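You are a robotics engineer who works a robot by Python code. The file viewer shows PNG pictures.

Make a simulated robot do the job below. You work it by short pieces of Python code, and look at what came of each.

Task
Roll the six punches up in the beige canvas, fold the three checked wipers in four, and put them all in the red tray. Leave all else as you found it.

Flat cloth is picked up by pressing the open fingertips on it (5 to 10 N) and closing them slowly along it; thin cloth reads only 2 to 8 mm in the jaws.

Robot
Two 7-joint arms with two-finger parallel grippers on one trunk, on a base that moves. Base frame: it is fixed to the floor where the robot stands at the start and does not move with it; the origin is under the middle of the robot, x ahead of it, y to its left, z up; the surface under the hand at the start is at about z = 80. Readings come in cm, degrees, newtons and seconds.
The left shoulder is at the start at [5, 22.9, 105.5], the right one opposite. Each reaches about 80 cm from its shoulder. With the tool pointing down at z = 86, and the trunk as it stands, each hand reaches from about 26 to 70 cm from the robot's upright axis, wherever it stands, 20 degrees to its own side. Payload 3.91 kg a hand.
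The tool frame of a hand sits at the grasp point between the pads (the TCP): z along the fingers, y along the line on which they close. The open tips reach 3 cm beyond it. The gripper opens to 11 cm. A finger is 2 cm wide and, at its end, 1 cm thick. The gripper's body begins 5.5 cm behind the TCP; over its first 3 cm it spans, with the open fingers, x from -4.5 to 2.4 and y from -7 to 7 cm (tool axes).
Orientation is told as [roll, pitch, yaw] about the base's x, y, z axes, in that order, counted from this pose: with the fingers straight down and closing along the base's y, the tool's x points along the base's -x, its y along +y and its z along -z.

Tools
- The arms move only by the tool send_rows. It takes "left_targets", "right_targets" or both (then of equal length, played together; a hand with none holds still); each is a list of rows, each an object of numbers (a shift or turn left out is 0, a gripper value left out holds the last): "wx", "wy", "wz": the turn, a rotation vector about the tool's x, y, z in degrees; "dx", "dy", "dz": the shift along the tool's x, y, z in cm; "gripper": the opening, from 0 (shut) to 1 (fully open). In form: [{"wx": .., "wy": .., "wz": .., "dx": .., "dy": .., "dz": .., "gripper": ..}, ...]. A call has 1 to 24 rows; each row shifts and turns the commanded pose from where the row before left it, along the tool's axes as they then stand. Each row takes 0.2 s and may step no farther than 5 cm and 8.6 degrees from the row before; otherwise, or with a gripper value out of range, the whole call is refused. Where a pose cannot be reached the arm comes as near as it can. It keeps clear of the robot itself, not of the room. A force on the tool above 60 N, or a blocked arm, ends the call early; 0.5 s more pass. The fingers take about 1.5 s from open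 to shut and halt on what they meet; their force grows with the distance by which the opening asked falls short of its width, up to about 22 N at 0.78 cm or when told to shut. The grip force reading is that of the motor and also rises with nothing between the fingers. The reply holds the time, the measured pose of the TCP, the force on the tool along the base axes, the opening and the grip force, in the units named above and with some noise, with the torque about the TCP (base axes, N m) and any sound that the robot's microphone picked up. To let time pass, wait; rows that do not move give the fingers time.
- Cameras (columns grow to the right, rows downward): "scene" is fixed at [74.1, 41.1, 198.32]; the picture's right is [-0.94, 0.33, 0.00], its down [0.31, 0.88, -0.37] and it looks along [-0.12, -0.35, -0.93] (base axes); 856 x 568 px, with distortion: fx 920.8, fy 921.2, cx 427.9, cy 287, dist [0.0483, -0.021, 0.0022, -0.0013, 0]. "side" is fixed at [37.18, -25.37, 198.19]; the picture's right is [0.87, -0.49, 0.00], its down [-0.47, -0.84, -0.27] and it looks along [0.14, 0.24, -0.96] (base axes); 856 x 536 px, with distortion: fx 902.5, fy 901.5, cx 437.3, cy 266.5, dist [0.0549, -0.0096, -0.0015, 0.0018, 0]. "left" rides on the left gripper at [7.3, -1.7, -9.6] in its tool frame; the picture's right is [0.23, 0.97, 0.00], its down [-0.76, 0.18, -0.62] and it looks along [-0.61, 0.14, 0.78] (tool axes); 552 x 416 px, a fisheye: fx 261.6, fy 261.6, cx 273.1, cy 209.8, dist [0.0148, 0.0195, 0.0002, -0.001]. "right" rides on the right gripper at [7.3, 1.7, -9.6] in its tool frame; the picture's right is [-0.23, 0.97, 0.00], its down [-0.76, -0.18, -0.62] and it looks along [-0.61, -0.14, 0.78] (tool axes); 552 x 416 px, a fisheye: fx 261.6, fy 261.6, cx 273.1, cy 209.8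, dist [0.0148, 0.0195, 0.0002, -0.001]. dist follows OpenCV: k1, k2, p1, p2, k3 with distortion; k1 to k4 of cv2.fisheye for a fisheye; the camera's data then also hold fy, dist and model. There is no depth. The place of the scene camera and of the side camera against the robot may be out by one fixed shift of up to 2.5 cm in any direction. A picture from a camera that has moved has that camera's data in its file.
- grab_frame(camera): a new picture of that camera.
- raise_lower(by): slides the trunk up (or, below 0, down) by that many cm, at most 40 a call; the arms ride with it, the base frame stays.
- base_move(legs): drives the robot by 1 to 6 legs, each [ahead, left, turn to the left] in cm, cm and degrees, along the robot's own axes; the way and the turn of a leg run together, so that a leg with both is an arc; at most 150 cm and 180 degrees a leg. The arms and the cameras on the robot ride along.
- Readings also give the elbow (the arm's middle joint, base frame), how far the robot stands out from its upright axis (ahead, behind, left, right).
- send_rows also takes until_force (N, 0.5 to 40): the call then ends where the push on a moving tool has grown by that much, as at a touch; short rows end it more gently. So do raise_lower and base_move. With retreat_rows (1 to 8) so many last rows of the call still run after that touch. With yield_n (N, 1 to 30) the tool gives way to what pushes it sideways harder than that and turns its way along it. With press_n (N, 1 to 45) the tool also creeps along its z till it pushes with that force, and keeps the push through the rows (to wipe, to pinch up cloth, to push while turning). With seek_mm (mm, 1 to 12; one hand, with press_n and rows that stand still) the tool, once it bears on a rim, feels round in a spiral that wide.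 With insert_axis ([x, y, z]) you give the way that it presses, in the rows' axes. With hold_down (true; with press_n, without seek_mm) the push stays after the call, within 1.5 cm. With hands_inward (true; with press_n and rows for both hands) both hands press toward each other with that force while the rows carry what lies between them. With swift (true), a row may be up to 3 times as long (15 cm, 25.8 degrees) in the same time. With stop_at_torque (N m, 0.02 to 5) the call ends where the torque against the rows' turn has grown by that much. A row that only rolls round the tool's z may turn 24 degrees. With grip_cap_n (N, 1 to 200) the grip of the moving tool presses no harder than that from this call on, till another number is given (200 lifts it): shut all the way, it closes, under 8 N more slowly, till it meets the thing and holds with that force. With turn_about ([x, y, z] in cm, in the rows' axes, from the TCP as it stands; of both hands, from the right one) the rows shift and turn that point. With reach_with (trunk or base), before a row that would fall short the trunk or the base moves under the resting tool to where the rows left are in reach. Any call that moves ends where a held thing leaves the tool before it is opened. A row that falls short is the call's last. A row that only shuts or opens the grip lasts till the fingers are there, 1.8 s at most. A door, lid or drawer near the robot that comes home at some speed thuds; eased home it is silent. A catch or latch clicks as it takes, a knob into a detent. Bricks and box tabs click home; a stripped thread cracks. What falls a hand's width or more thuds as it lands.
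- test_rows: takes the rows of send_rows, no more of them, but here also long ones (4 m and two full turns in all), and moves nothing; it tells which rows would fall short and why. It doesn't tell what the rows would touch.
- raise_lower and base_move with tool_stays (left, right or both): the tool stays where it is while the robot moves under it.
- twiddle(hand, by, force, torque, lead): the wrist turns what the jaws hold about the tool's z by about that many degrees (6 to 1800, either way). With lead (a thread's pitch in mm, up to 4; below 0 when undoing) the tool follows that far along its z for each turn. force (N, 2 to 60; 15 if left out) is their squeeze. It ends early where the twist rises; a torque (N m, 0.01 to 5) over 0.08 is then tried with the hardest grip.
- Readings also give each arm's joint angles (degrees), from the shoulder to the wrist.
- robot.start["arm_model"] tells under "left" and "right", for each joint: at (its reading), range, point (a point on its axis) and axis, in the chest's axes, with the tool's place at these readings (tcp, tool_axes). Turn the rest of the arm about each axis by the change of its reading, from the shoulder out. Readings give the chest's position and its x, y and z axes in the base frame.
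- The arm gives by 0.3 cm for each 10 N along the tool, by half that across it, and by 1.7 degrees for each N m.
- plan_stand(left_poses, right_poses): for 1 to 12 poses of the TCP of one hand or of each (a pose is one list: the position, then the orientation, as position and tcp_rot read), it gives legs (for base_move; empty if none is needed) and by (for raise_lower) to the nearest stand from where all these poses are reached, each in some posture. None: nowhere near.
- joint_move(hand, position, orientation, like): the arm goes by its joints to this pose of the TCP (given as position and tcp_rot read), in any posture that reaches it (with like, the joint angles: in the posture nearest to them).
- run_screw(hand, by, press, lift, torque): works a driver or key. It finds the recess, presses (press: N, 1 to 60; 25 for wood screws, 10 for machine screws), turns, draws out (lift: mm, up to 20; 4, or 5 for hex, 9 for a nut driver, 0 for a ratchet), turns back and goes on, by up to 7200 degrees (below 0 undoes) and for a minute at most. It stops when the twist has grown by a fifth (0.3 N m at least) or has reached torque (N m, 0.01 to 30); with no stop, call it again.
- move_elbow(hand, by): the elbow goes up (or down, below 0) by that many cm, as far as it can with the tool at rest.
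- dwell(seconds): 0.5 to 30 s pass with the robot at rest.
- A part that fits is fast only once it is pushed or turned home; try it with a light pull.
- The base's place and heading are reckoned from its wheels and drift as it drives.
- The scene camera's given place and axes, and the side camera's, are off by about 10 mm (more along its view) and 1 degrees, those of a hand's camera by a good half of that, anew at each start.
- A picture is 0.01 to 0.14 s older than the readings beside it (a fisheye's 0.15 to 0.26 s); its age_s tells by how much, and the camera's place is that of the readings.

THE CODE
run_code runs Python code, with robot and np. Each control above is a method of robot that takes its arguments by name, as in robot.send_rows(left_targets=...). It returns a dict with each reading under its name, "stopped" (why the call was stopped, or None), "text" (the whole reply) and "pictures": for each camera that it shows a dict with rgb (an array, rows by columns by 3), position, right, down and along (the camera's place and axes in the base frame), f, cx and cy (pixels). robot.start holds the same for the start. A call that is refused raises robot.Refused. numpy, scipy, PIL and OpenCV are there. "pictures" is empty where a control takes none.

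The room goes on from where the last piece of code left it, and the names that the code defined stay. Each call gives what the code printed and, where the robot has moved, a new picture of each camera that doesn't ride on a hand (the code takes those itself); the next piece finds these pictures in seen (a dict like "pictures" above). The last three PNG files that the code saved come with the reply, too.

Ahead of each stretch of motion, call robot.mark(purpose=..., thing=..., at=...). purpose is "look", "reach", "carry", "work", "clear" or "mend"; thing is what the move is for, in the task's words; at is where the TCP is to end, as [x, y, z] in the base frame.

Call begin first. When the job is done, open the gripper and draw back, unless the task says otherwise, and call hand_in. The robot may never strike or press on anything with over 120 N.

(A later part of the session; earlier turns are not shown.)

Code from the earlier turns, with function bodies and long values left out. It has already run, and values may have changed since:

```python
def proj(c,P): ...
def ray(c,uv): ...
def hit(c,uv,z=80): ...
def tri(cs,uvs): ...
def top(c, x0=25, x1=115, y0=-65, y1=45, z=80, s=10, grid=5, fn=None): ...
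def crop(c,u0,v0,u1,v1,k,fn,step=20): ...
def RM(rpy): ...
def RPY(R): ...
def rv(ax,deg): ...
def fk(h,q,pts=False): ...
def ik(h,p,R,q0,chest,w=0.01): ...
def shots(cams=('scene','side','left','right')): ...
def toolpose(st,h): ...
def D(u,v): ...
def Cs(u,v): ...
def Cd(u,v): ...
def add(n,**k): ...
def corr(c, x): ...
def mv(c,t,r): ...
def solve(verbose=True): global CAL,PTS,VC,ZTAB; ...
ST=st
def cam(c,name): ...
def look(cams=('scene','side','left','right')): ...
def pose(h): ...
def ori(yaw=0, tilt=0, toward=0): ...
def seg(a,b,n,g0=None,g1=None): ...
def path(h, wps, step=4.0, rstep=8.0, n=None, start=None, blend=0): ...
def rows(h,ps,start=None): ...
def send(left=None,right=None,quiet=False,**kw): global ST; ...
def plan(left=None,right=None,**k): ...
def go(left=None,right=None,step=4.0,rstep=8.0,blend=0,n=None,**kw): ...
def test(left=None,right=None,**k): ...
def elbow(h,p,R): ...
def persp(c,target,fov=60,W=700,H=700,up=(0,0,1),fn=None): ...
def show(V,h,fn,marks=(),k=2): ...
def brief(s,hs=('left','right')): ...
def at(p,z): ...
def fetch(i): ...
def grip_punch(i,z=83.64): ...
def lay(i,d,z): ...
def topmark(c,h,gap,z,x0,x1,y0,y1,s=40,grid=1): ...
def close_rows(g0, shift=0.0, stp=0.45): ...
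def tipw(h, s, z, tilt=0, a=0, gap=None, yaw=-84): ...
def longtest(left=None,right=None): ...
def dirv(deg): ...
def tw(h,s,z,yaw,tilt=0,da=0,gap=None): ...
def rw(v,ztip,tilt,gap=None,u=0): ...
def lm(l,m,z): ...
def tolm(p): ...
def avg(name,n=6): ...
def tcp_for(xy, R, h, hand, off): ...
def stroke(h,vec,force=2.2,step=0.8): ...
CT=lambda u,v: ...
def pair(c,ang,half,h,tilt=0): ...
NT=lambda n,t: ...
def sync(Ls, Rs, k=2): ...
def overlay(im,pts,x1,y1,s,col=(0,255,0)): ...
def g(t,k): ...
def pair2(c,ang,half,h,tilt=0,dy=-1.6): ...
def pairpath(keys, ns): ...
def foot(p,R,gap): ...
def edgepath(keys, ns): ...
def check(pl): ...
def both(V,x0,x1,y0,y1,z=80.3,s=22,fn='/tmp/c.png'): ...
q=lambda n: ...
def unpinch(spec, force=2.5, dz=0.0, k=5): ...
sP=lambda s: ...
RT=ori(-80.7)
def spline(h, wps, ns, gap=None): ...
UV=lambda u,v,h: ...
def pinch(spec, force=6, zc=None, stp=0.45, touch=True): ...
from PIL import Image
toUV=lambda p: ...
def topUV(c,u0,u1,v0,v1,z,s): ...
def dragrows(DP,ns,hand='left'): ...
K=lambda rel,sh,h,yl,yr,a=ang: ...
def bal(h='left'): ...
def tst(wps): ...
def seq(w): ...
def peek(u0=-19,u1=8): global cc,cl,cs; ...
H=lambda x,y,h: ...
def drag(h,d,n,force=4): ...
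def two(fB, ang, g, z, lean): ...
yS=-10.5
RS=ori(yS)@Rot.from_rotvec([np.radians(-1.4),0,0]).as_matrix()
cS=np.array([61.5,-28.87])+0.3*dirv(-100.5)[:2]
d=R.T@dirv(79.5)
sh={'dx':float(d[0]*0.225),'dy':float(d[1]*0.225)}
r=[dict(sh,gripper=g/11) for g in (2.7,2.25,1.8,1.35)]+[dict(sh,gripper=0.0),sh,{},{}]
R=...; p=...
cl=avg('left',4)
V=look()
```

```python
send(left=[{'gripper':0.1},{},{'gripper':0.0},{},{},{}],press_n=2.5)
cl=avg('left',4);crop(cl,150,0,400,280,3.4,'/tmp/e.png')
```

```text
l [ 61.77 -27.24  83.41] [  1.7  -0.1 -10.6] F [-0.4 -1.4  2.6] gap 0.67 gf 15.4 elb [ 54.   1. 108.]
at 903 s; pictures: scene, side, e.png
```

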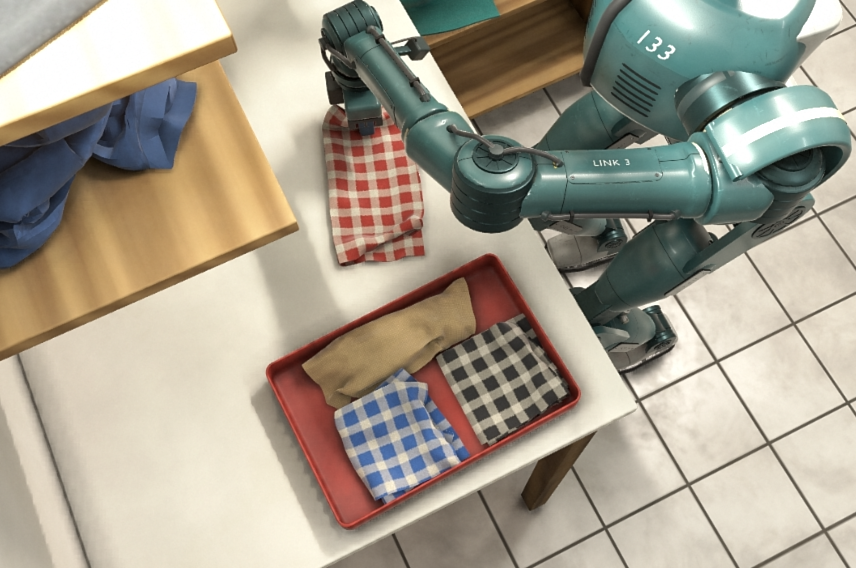

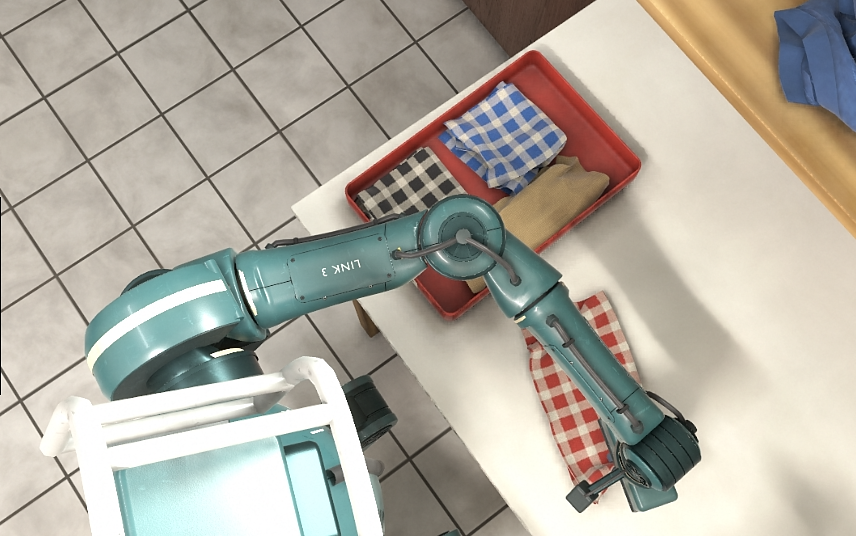

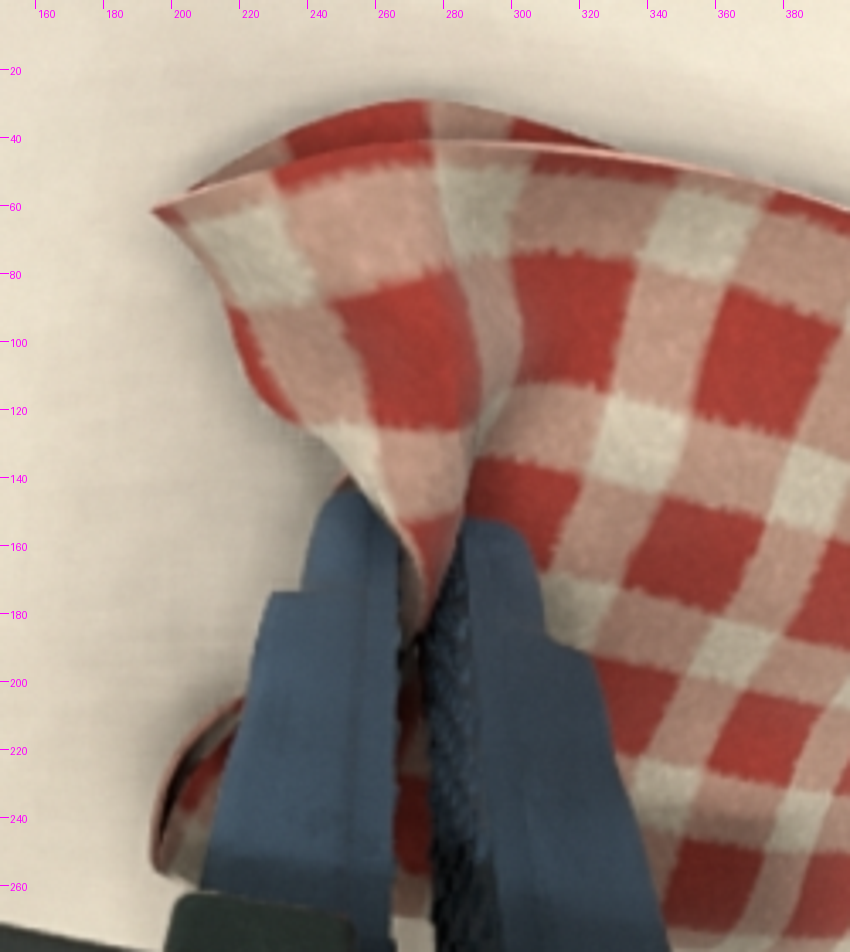

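```python
p,R=pose('left');e=dirv(79.5)
robot.mark(purpose='carry',thing='red checked wiper',at=[float(x) for x in p+1.6*e+[0,0,6]])
send(left=spline('left',[(p+0.2*e+[0,0,1.6],ori(yS)),(p+1.6*e+[0,0,6],ori(yS))],[4,4])+[{}])
cl=avg('left',4);crop(cl,100,0,480,300,3.2,'/tmp/d.png')
V=look();both(V,48,78,-40,0,z=80.5,s=22,fn='/tmp/c.png')
```

```text
l [ 62.   -25.65  89.32] [ -0.1   0.1 -10.2] F [-0.5 -0.3  0. ] gap 0.67 gf 14.0 elb [ 54.   3. 111.]
at 905 s; pictures: scene, side, d.png, c.png
```

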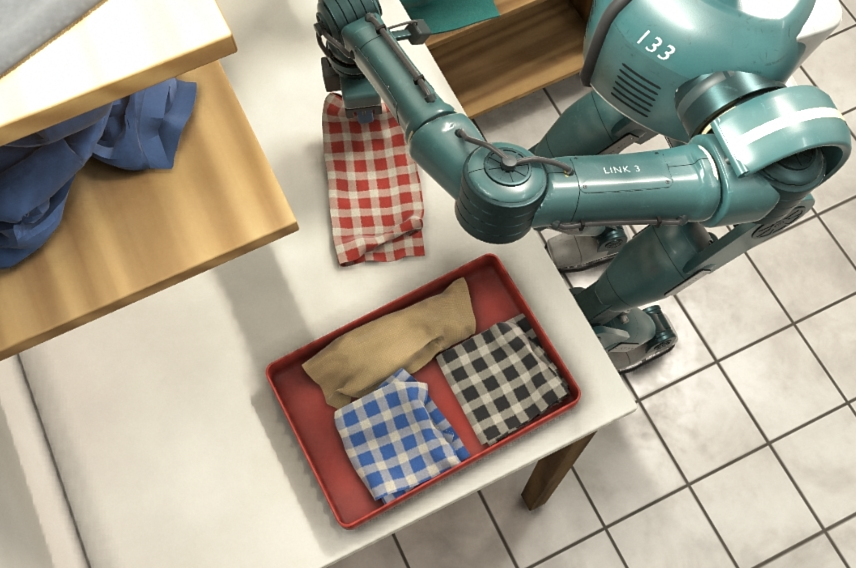

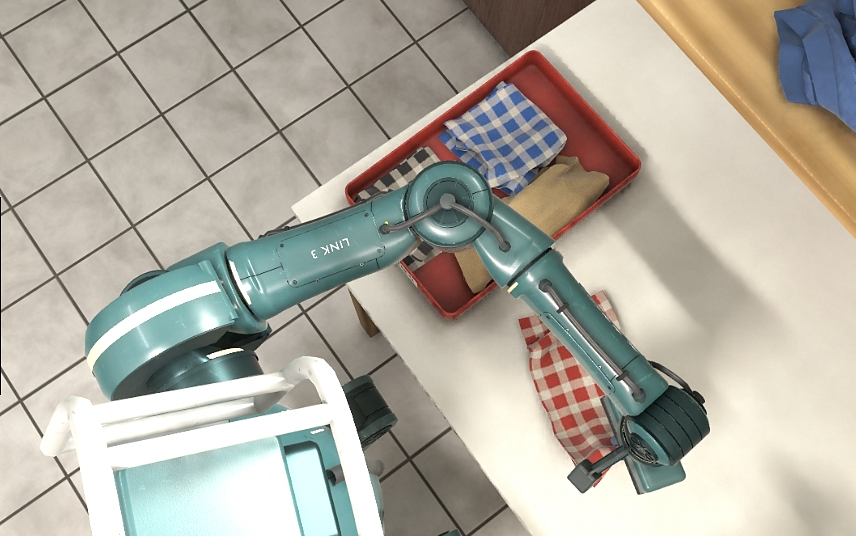

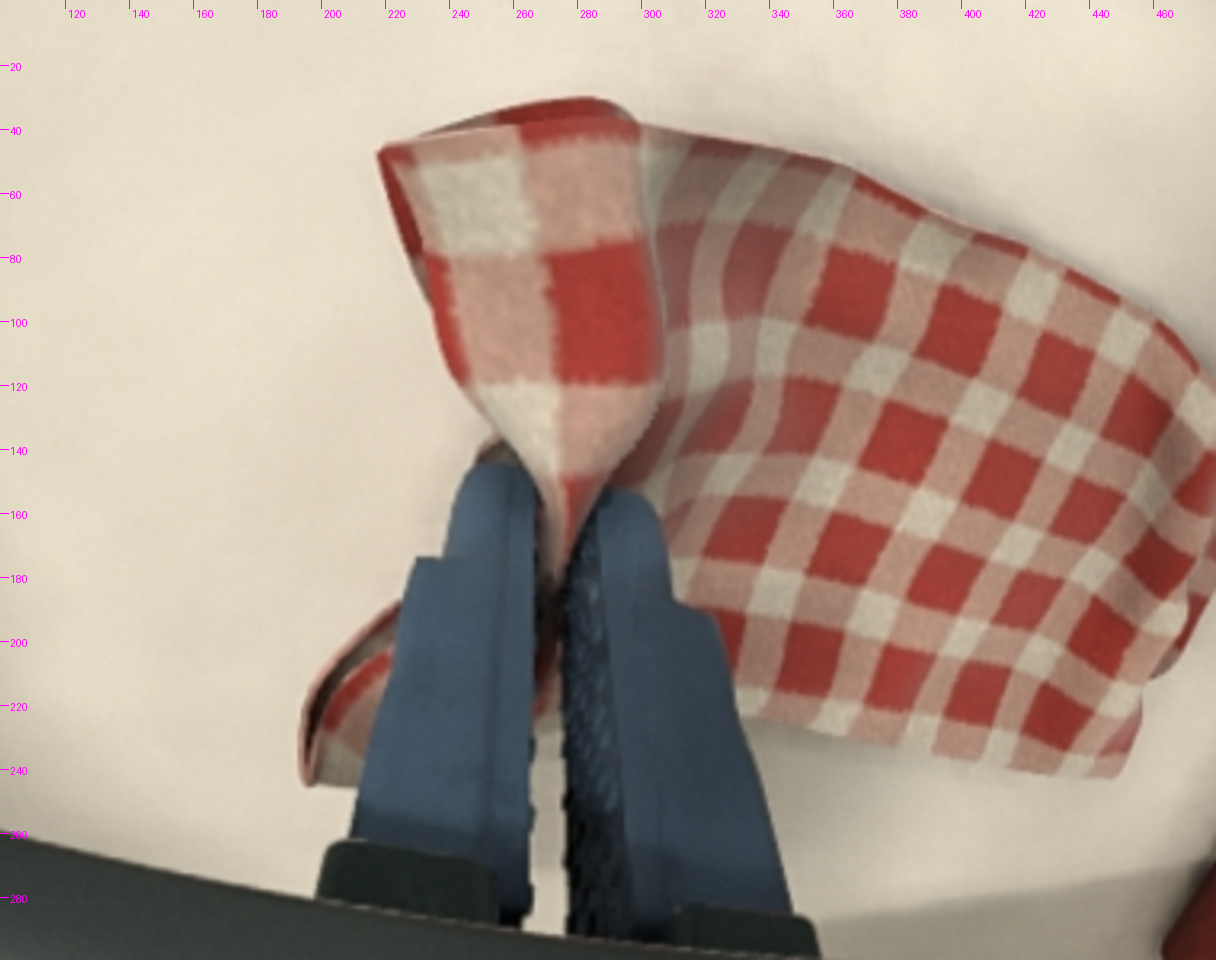

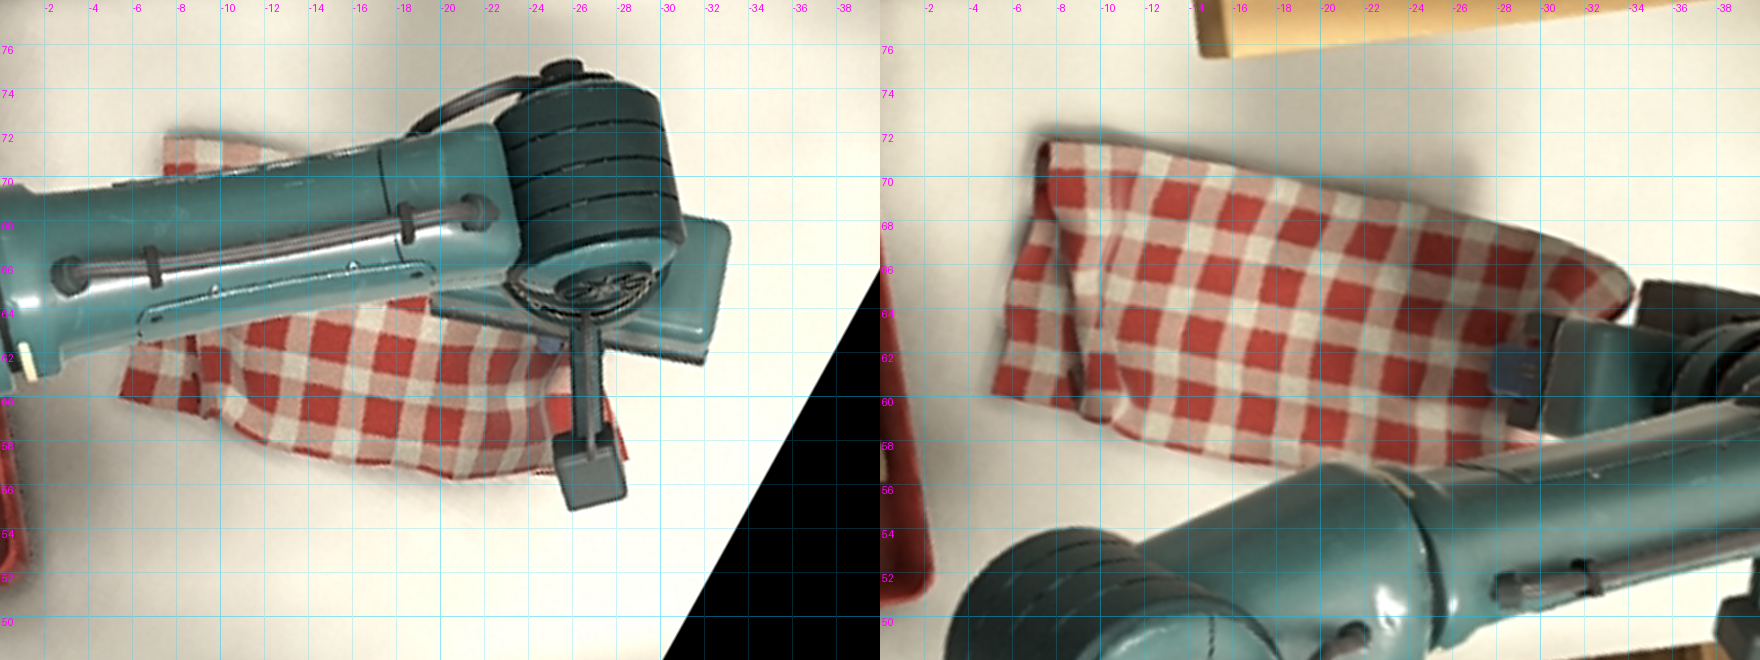

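```python
robot.mark(purpose='carry',thing='red checked wiper',at=[63.0,-10,110.8])
r=spline('left',[(np.array([62.9,-20.5,98.]),ori(yS)),(np.array([63.5,-14.5,106.5]),ori(-14)),(np.array([63.0,-10,110.8]),ori(-24))],[4,4,5])
if check({'left':r}): send(left=r+[{}]*3)
cl=avg('left',4);cc=avg('scene',6);cs=avg('side',6)
a=crop(cc,305,75,480,260,5,None);b=crop(cs,490,240,660,410,5.5,None)
im=Image.new('RGB',(a.size[0]+b.size[0],max(a.size[1],b.size[1])));im.paste(a,(0,0));im.paste(b,(a.size[0],0));im.save('/tmp/c.png')
crop(cl,150,0,420,280,3.4,'/tmp/d.png')
```

```text
every row is in reach
  l [ 63.13 -10.03 110.84] [  0.2   0.  -24.1] F [-0.3 -0.4 -0.2] gap 0.37 gf 7.8 elb [ 50.  16. 121.]
at 909 s; pictures: scene, side, c.png, d.png
```

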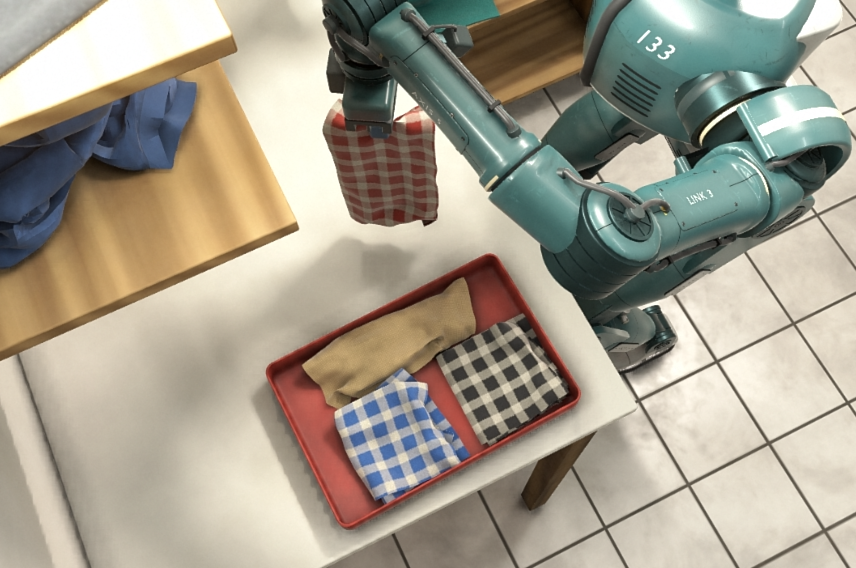

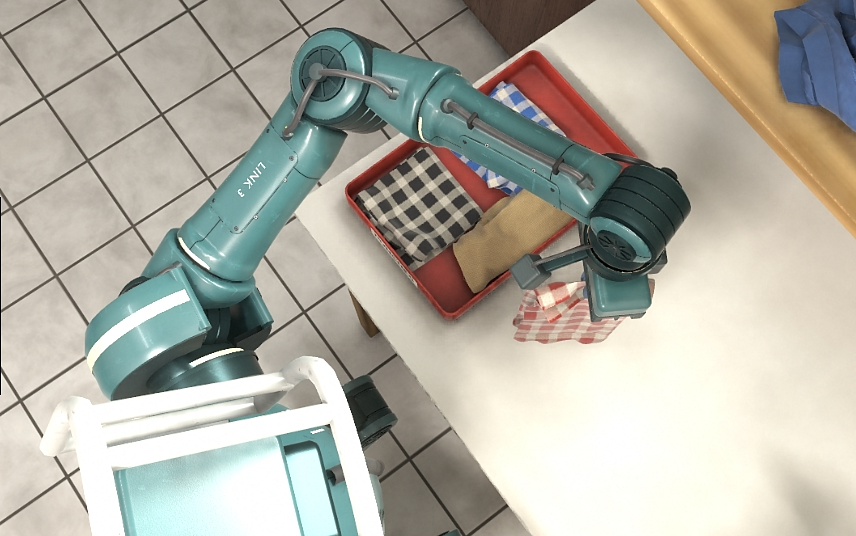

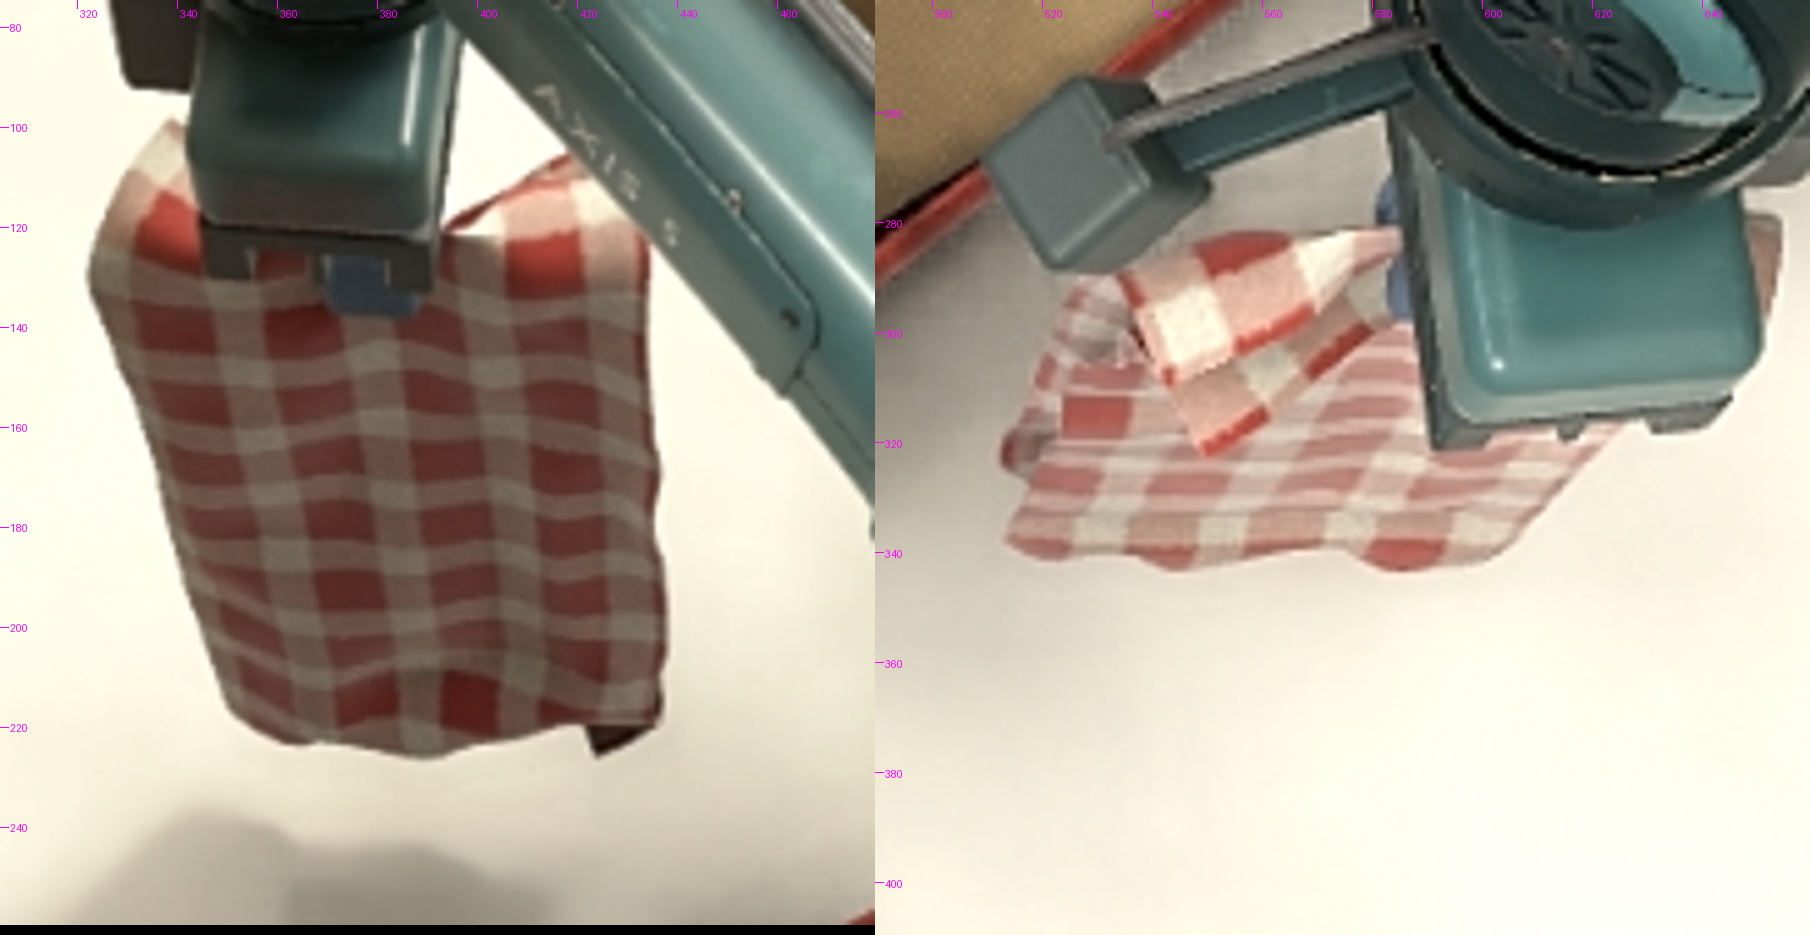

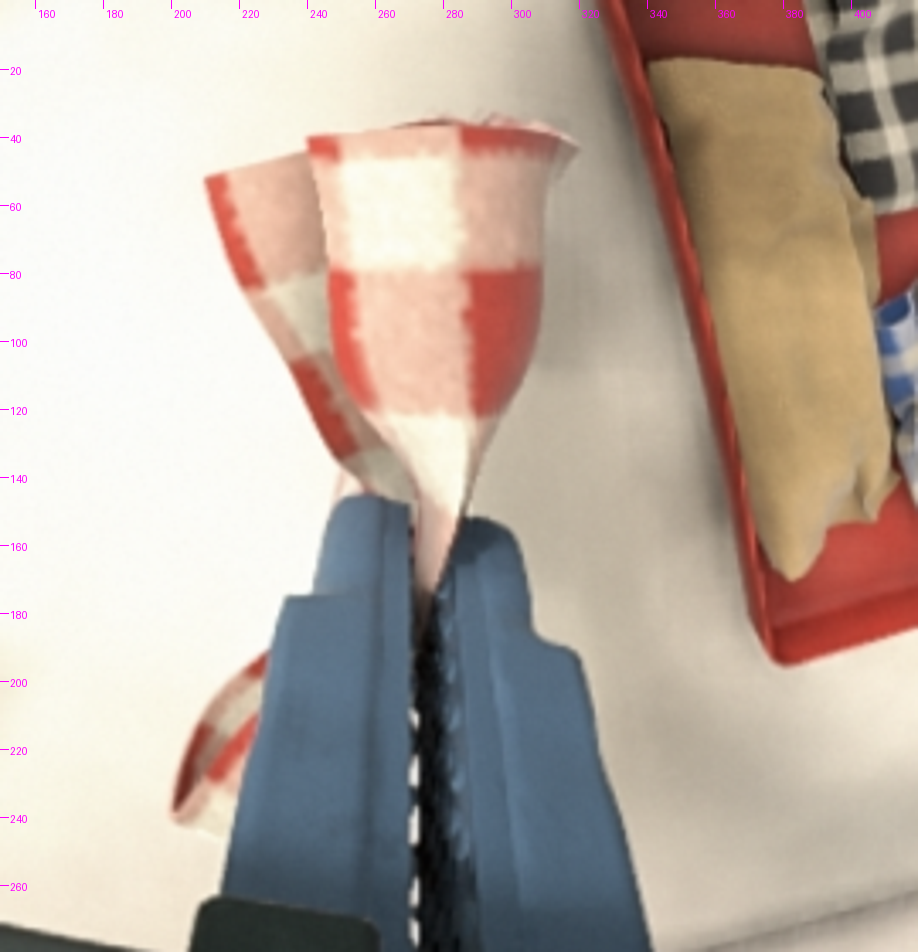

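```python
p,R=pose('left')
for nm,a,b in (('fold corner',(352,219),(603,339)),('open corner low',(424,225.5),(514,338)),('top open corner',(437,216),(513,322))):
    q,e=tri([cc,cs],[a,b]);print(nm,q.round(1),np.round(e,2),'tool',(R.T@(q-p)).round(1))
```

```text
fold corner [ 68.  -13.2  81.3] [0.07 0.07] tool [-5.7 -1.1 29.5]
open corner low [58.4 -8.  82.7] [0.69 0.69] tool [ 5.2 -0.2 28.2]
top open corner [57.7 -6.7 88.2] [0.03 0.03] tool [ 6.4  0.8 22.6]
at 909 s; pictures: none, as the robot has not moved
```

```python
for z in (84.5,85.8,87):
    a=hit(cs,[(514,338),(545,343),(585,343),(603,339)],z);b=hit(cc,[(424,225.5),(437,217),(389,226),(362,223),(351,218)],z)
    print(z,'side',((a-p)@R)[:,:2].round(1).tolist(),'scene',((b-p)@R)[:,:2].round(1).tolist())
```

```text
84.5 side [[6.1, -0.5], [2.2, -1.5], [-2.8, -2.0], [-5.2, -1.7]] scene [[4.6, 0.6], [6.2, -0.8], [-0.1, 1.0], [-3.8, 0.9], [-5.4, 0.3]]
85.8 side [[6.2, -0.8], [2.4, -1.8], [-2.6, -2.2], [-4.9, -1.9]] scene [[4.7, 1.2], [6.3, -0.2], [0.0, 1.6], [-3.6, 1.5], [-5.2, 0.9]]
87 side [[6.3, -1.0], [2.6, -2.0], [-2.3, -2.4], [-4.6, -2.1]] scene [[4.8, 1.7], [6.4, 0.3], [0.2, 2.2], [-3.4, 2.0], [-5.0, 1.4]]
at 909 s; pictures: none, as the robot has not moved
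```

```python
tgt=UV(-14.6,3.5,25.2)
robot.mark(purpose='carry',thing='red checked wiper',at=[float(x) for x in tgt])
r=spline('left',[(np.array([59.3,-1,111.8]),ori(-45)),(np.array([54.8,8.5,111.2]),ori(-70)),(tgt,ori(-80.7))],[6,5,6])
if check({'left':r}): send(left=r+[{}]*4)
peek()
```

```text
every row is in reach
  l [ 51.57  14.   108.84] [  0.   -0.1 -80.6] F [-0.3 -0.5 -0.2] gap 0.37 gf 7.7 elb [ 35.  36. 115.]
at 914 s; pictures: scene, side, c.png, d.png
```

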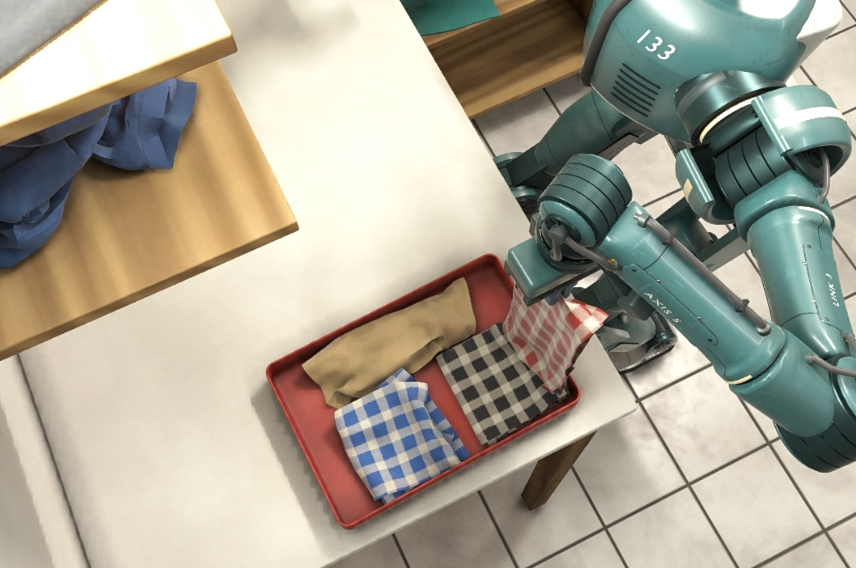

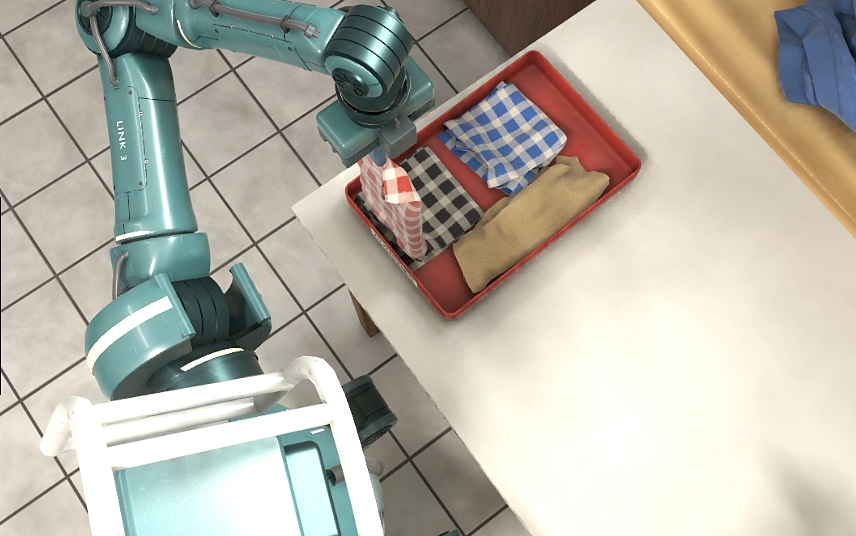

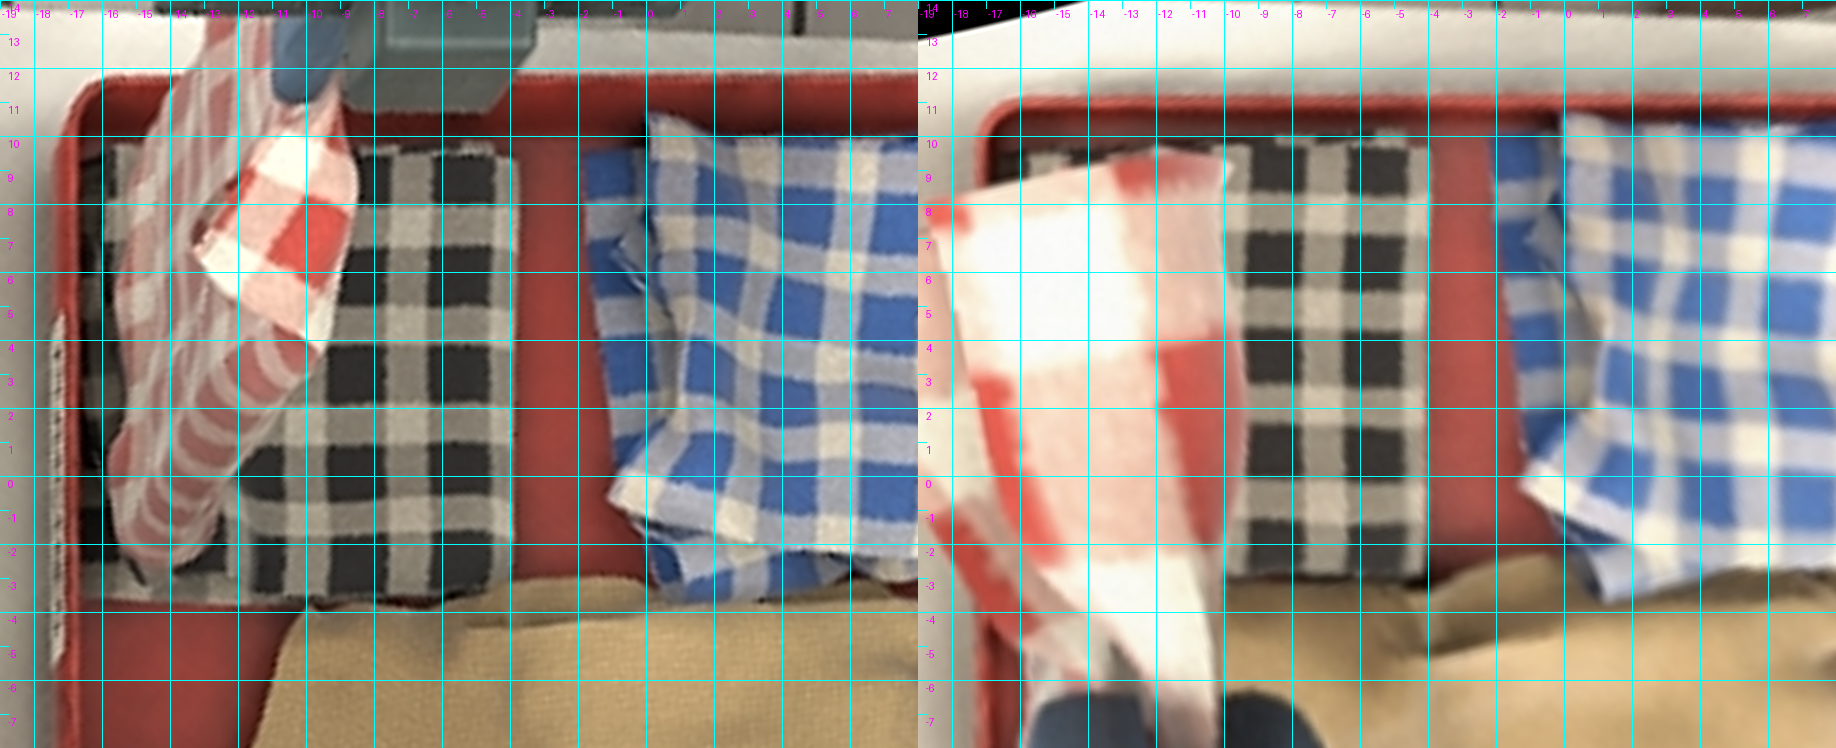

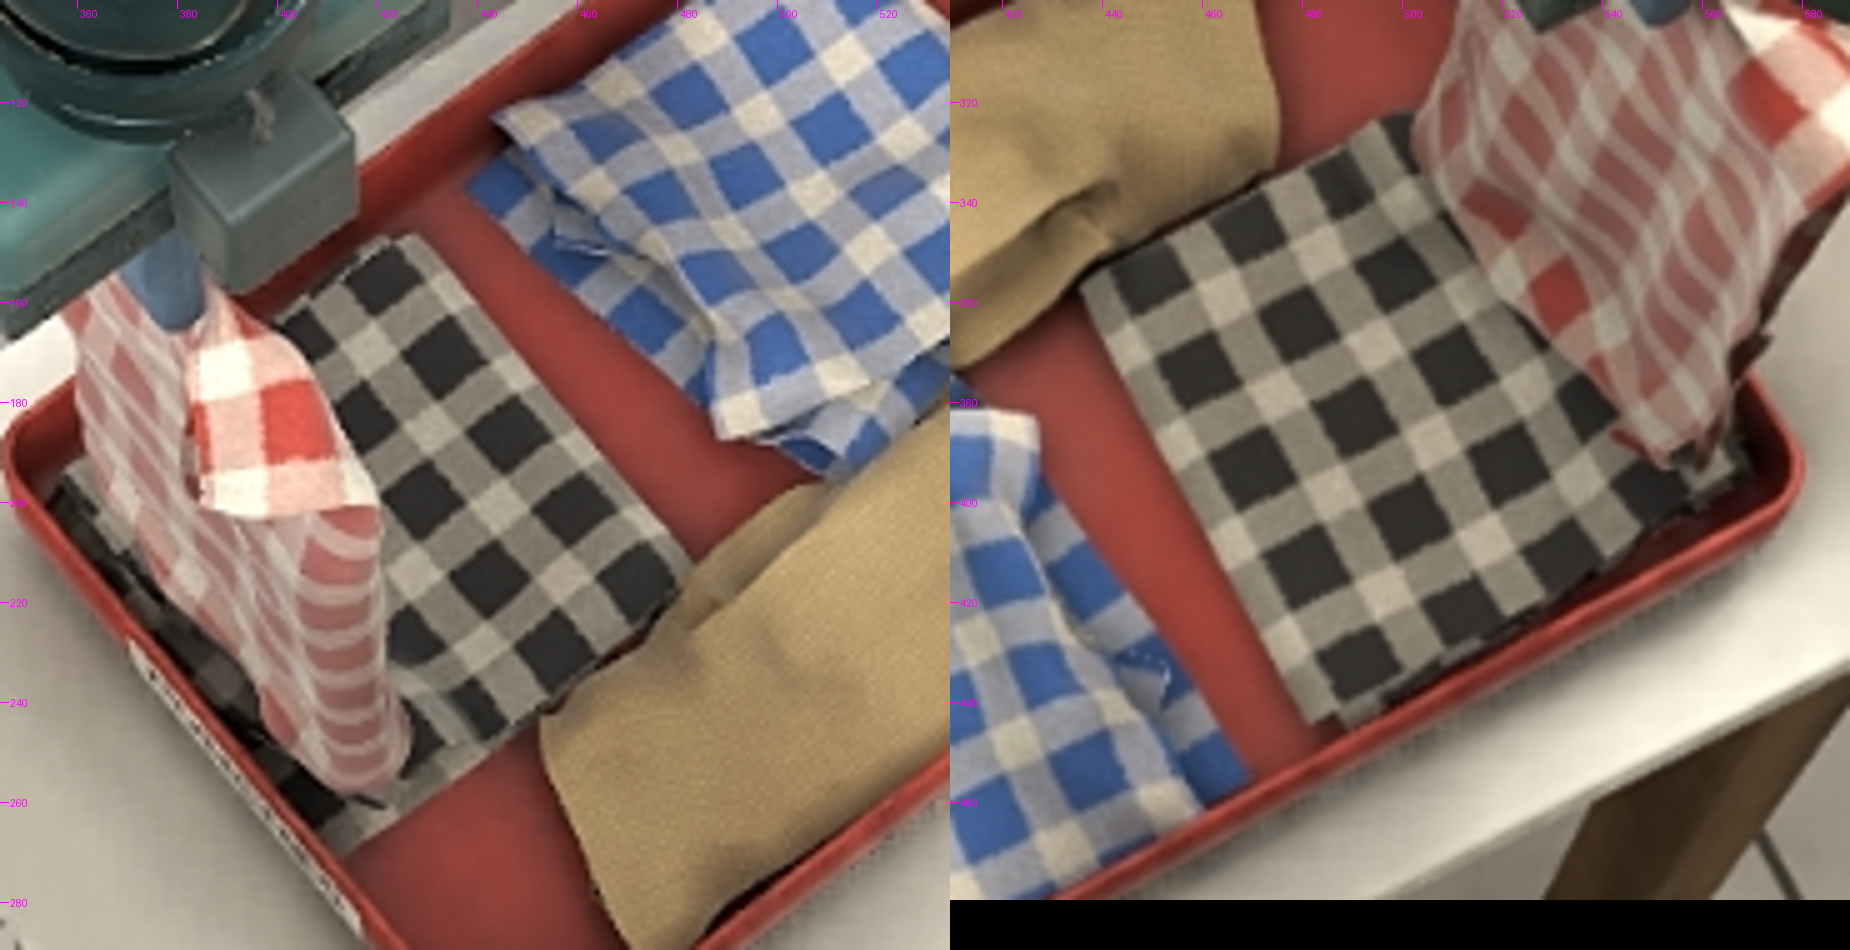

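```python
tgt=UV(1.6,3.9,11.6)
robot.mark(purpose='work',thing='red checked wiper',at=[float(x) for x in tgt])
r=spline('left',[(UV(-14.4,3.9,23.7),RT),(UV(-12.9,4.0,22.6),RT),(UV(-10.2,4.0,21.3),RT),(UV(-5,4.0,17.5),RT),(tgt,RT)],[2,2,3,5,7])
if check({'left':r}): send(left=r+[{}]*2)
peek()
```

```text
every row is in reach
  l [67.49 16.92 95.17] [ -0.1   0.1 -81.1] F [-0.9 -0.6 -0.2] gap 0.37 gf 8.4 elb [ 42.  33. 112.]
at 925 s; pictures: scene, side, c.png, d.png
```

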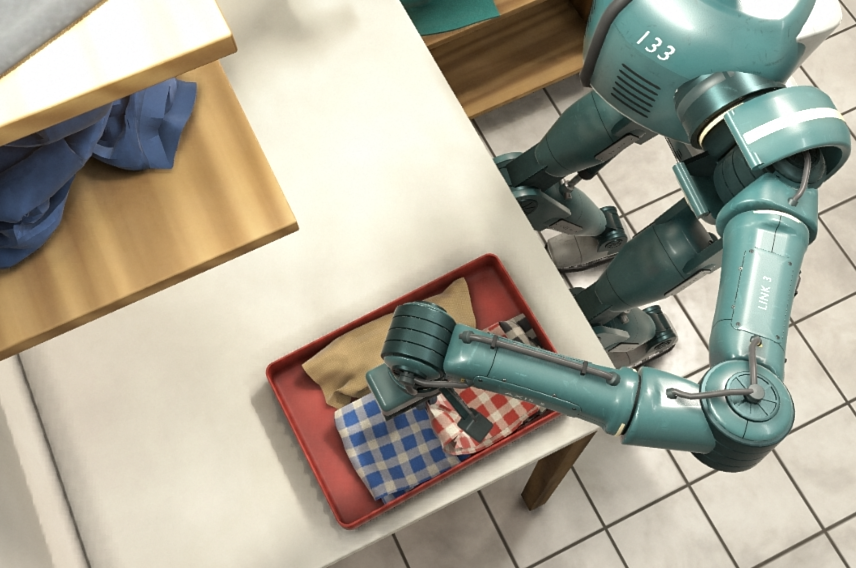

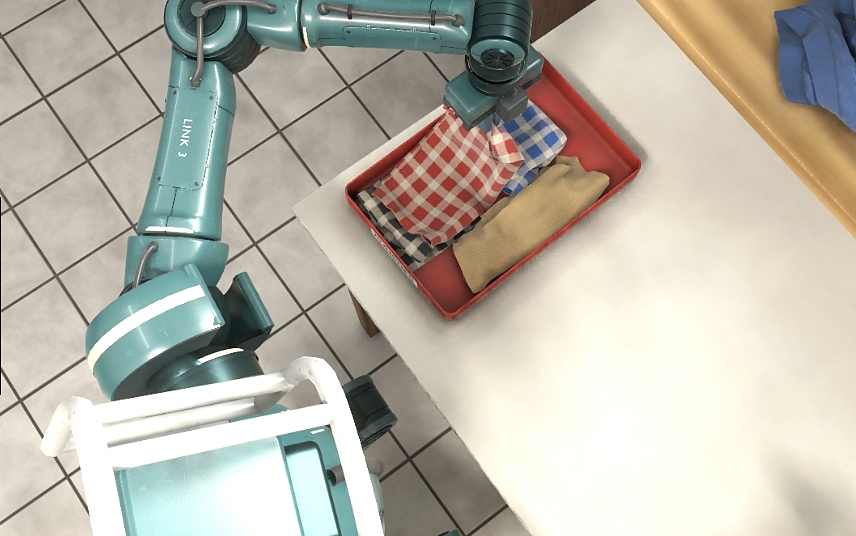

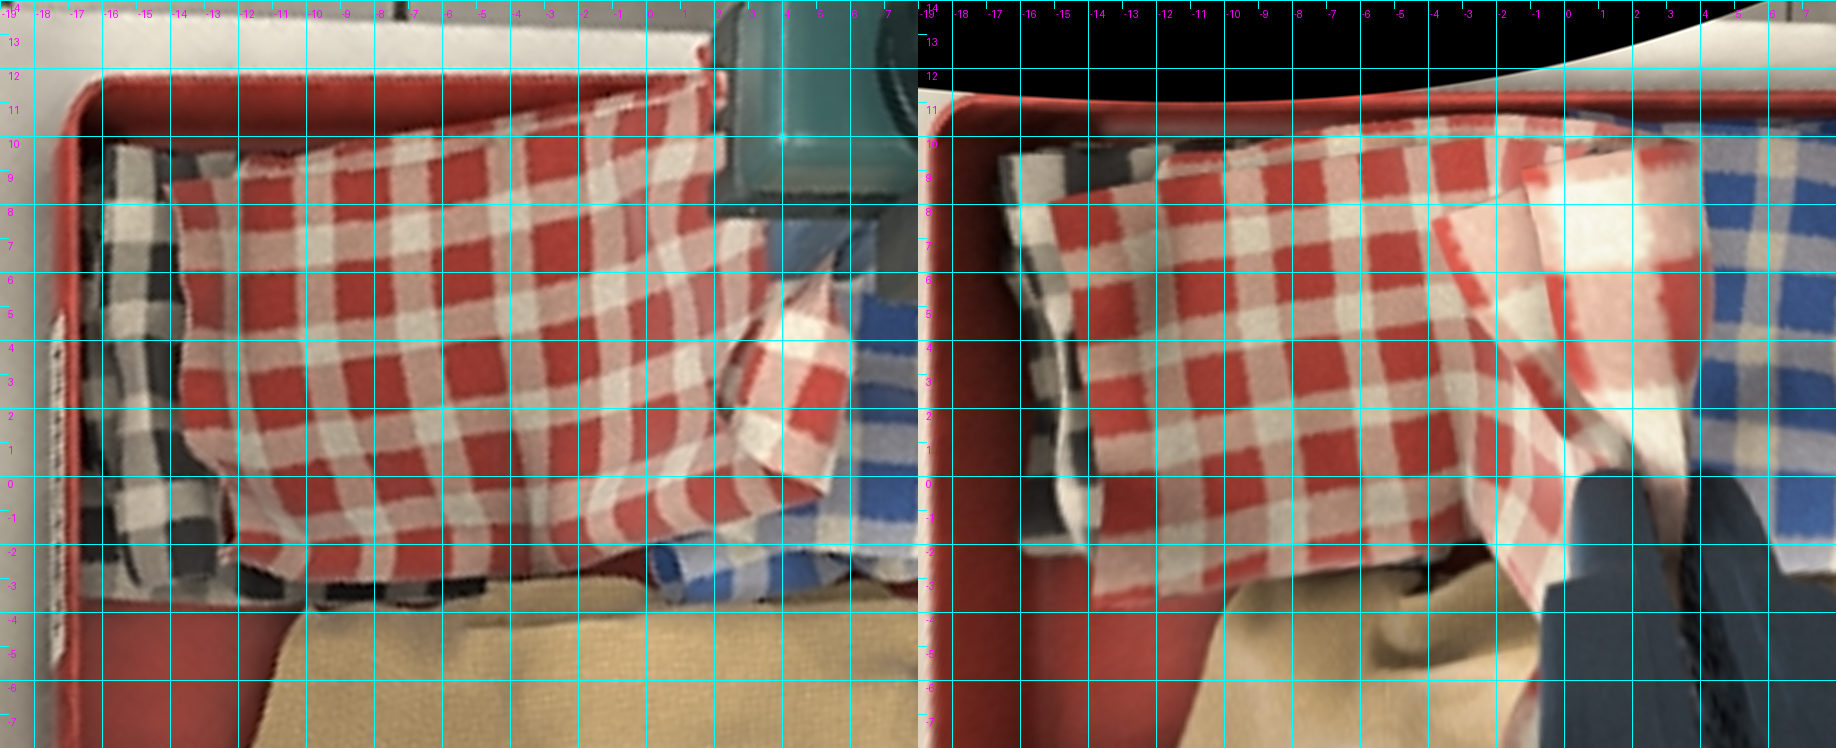

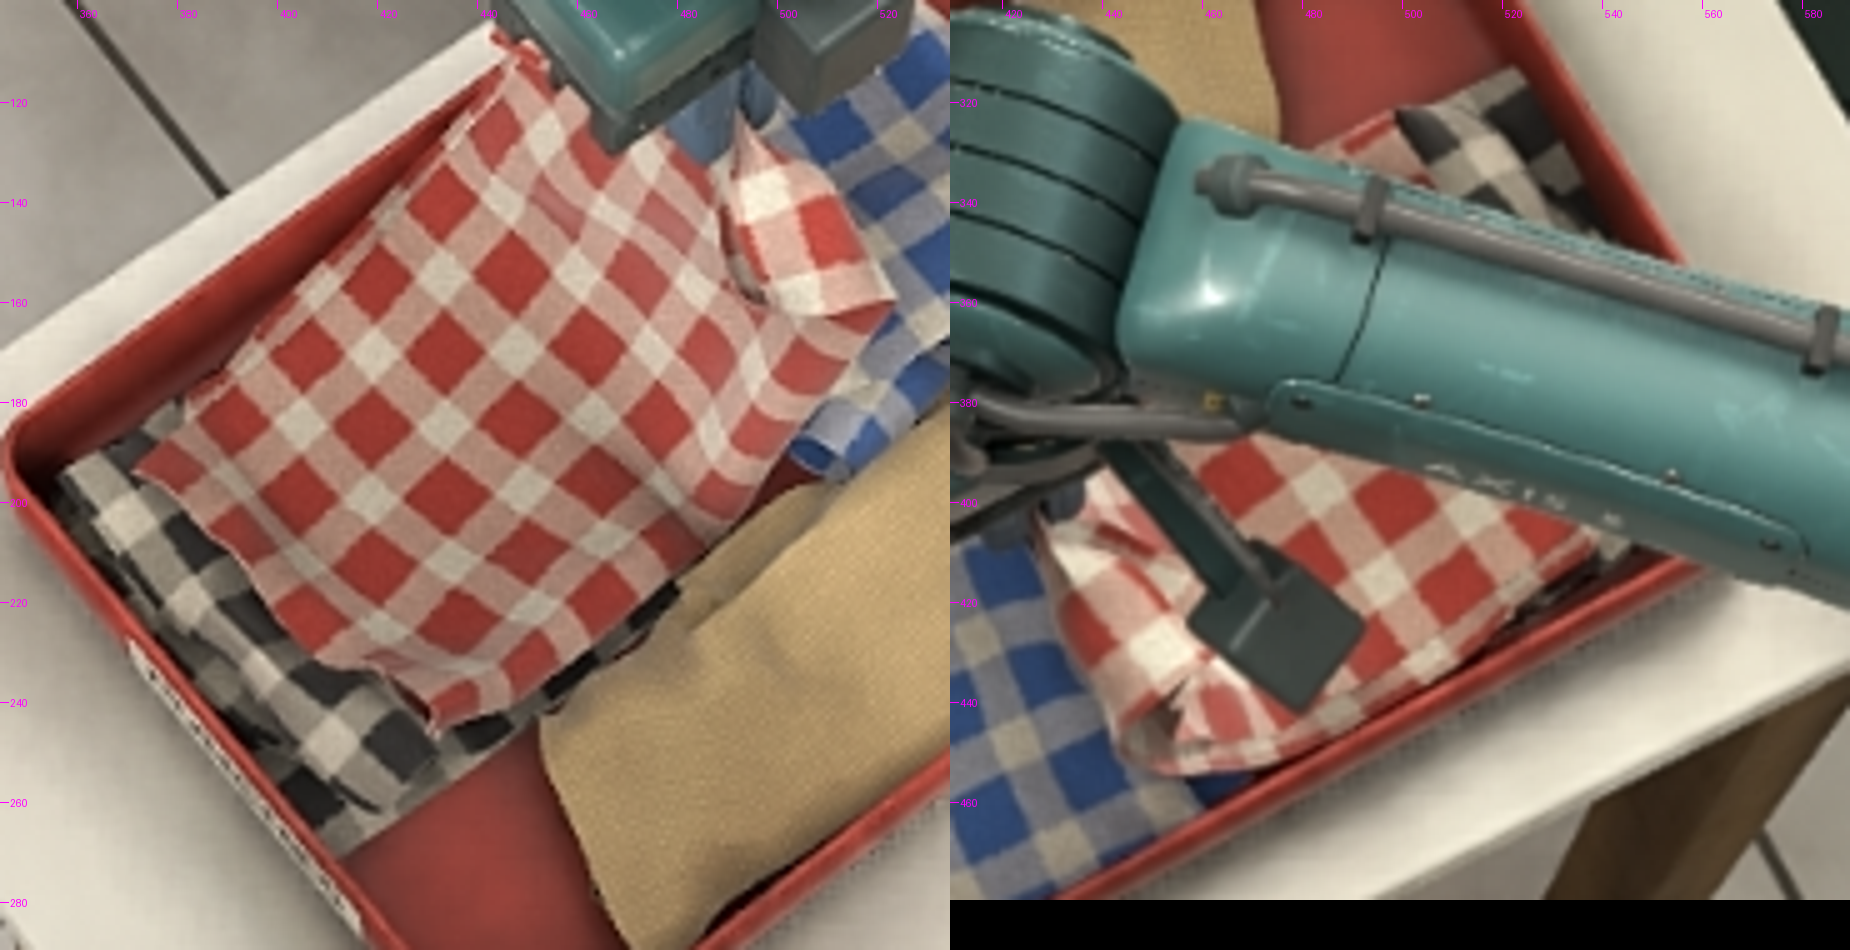

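```python
n0=-13.6;RT2=ori(-76)
tgt=UV(n0+3.7,3.0,5.1)
robot.mark(purpose='work',thing='red checked wiper',at=[float(x) for x in tgt])
r=spline('left',[(UV(n0+11.9,3.7,11.7),ori(-79)),(UV(n0+8.5,3.4,10.5),ori(-77.5)),(UV(n0+5.5,3.15,7.8),ori(-76.5)),(tgt,RT2)],[3,3,4,4])
if check({'left':r}): send(left=r+[{}]*2)
peek()
```

```text
every row is in reach
  l [56.19 14.24 88.61] [  0.1   0.  -75.8] F [-0.4 -0.6  0. ] gap 0.37 gf 7.5 elb [ 36.  37. 109.]
at 928 s; pictures: scene, side, c.png, d.png
```

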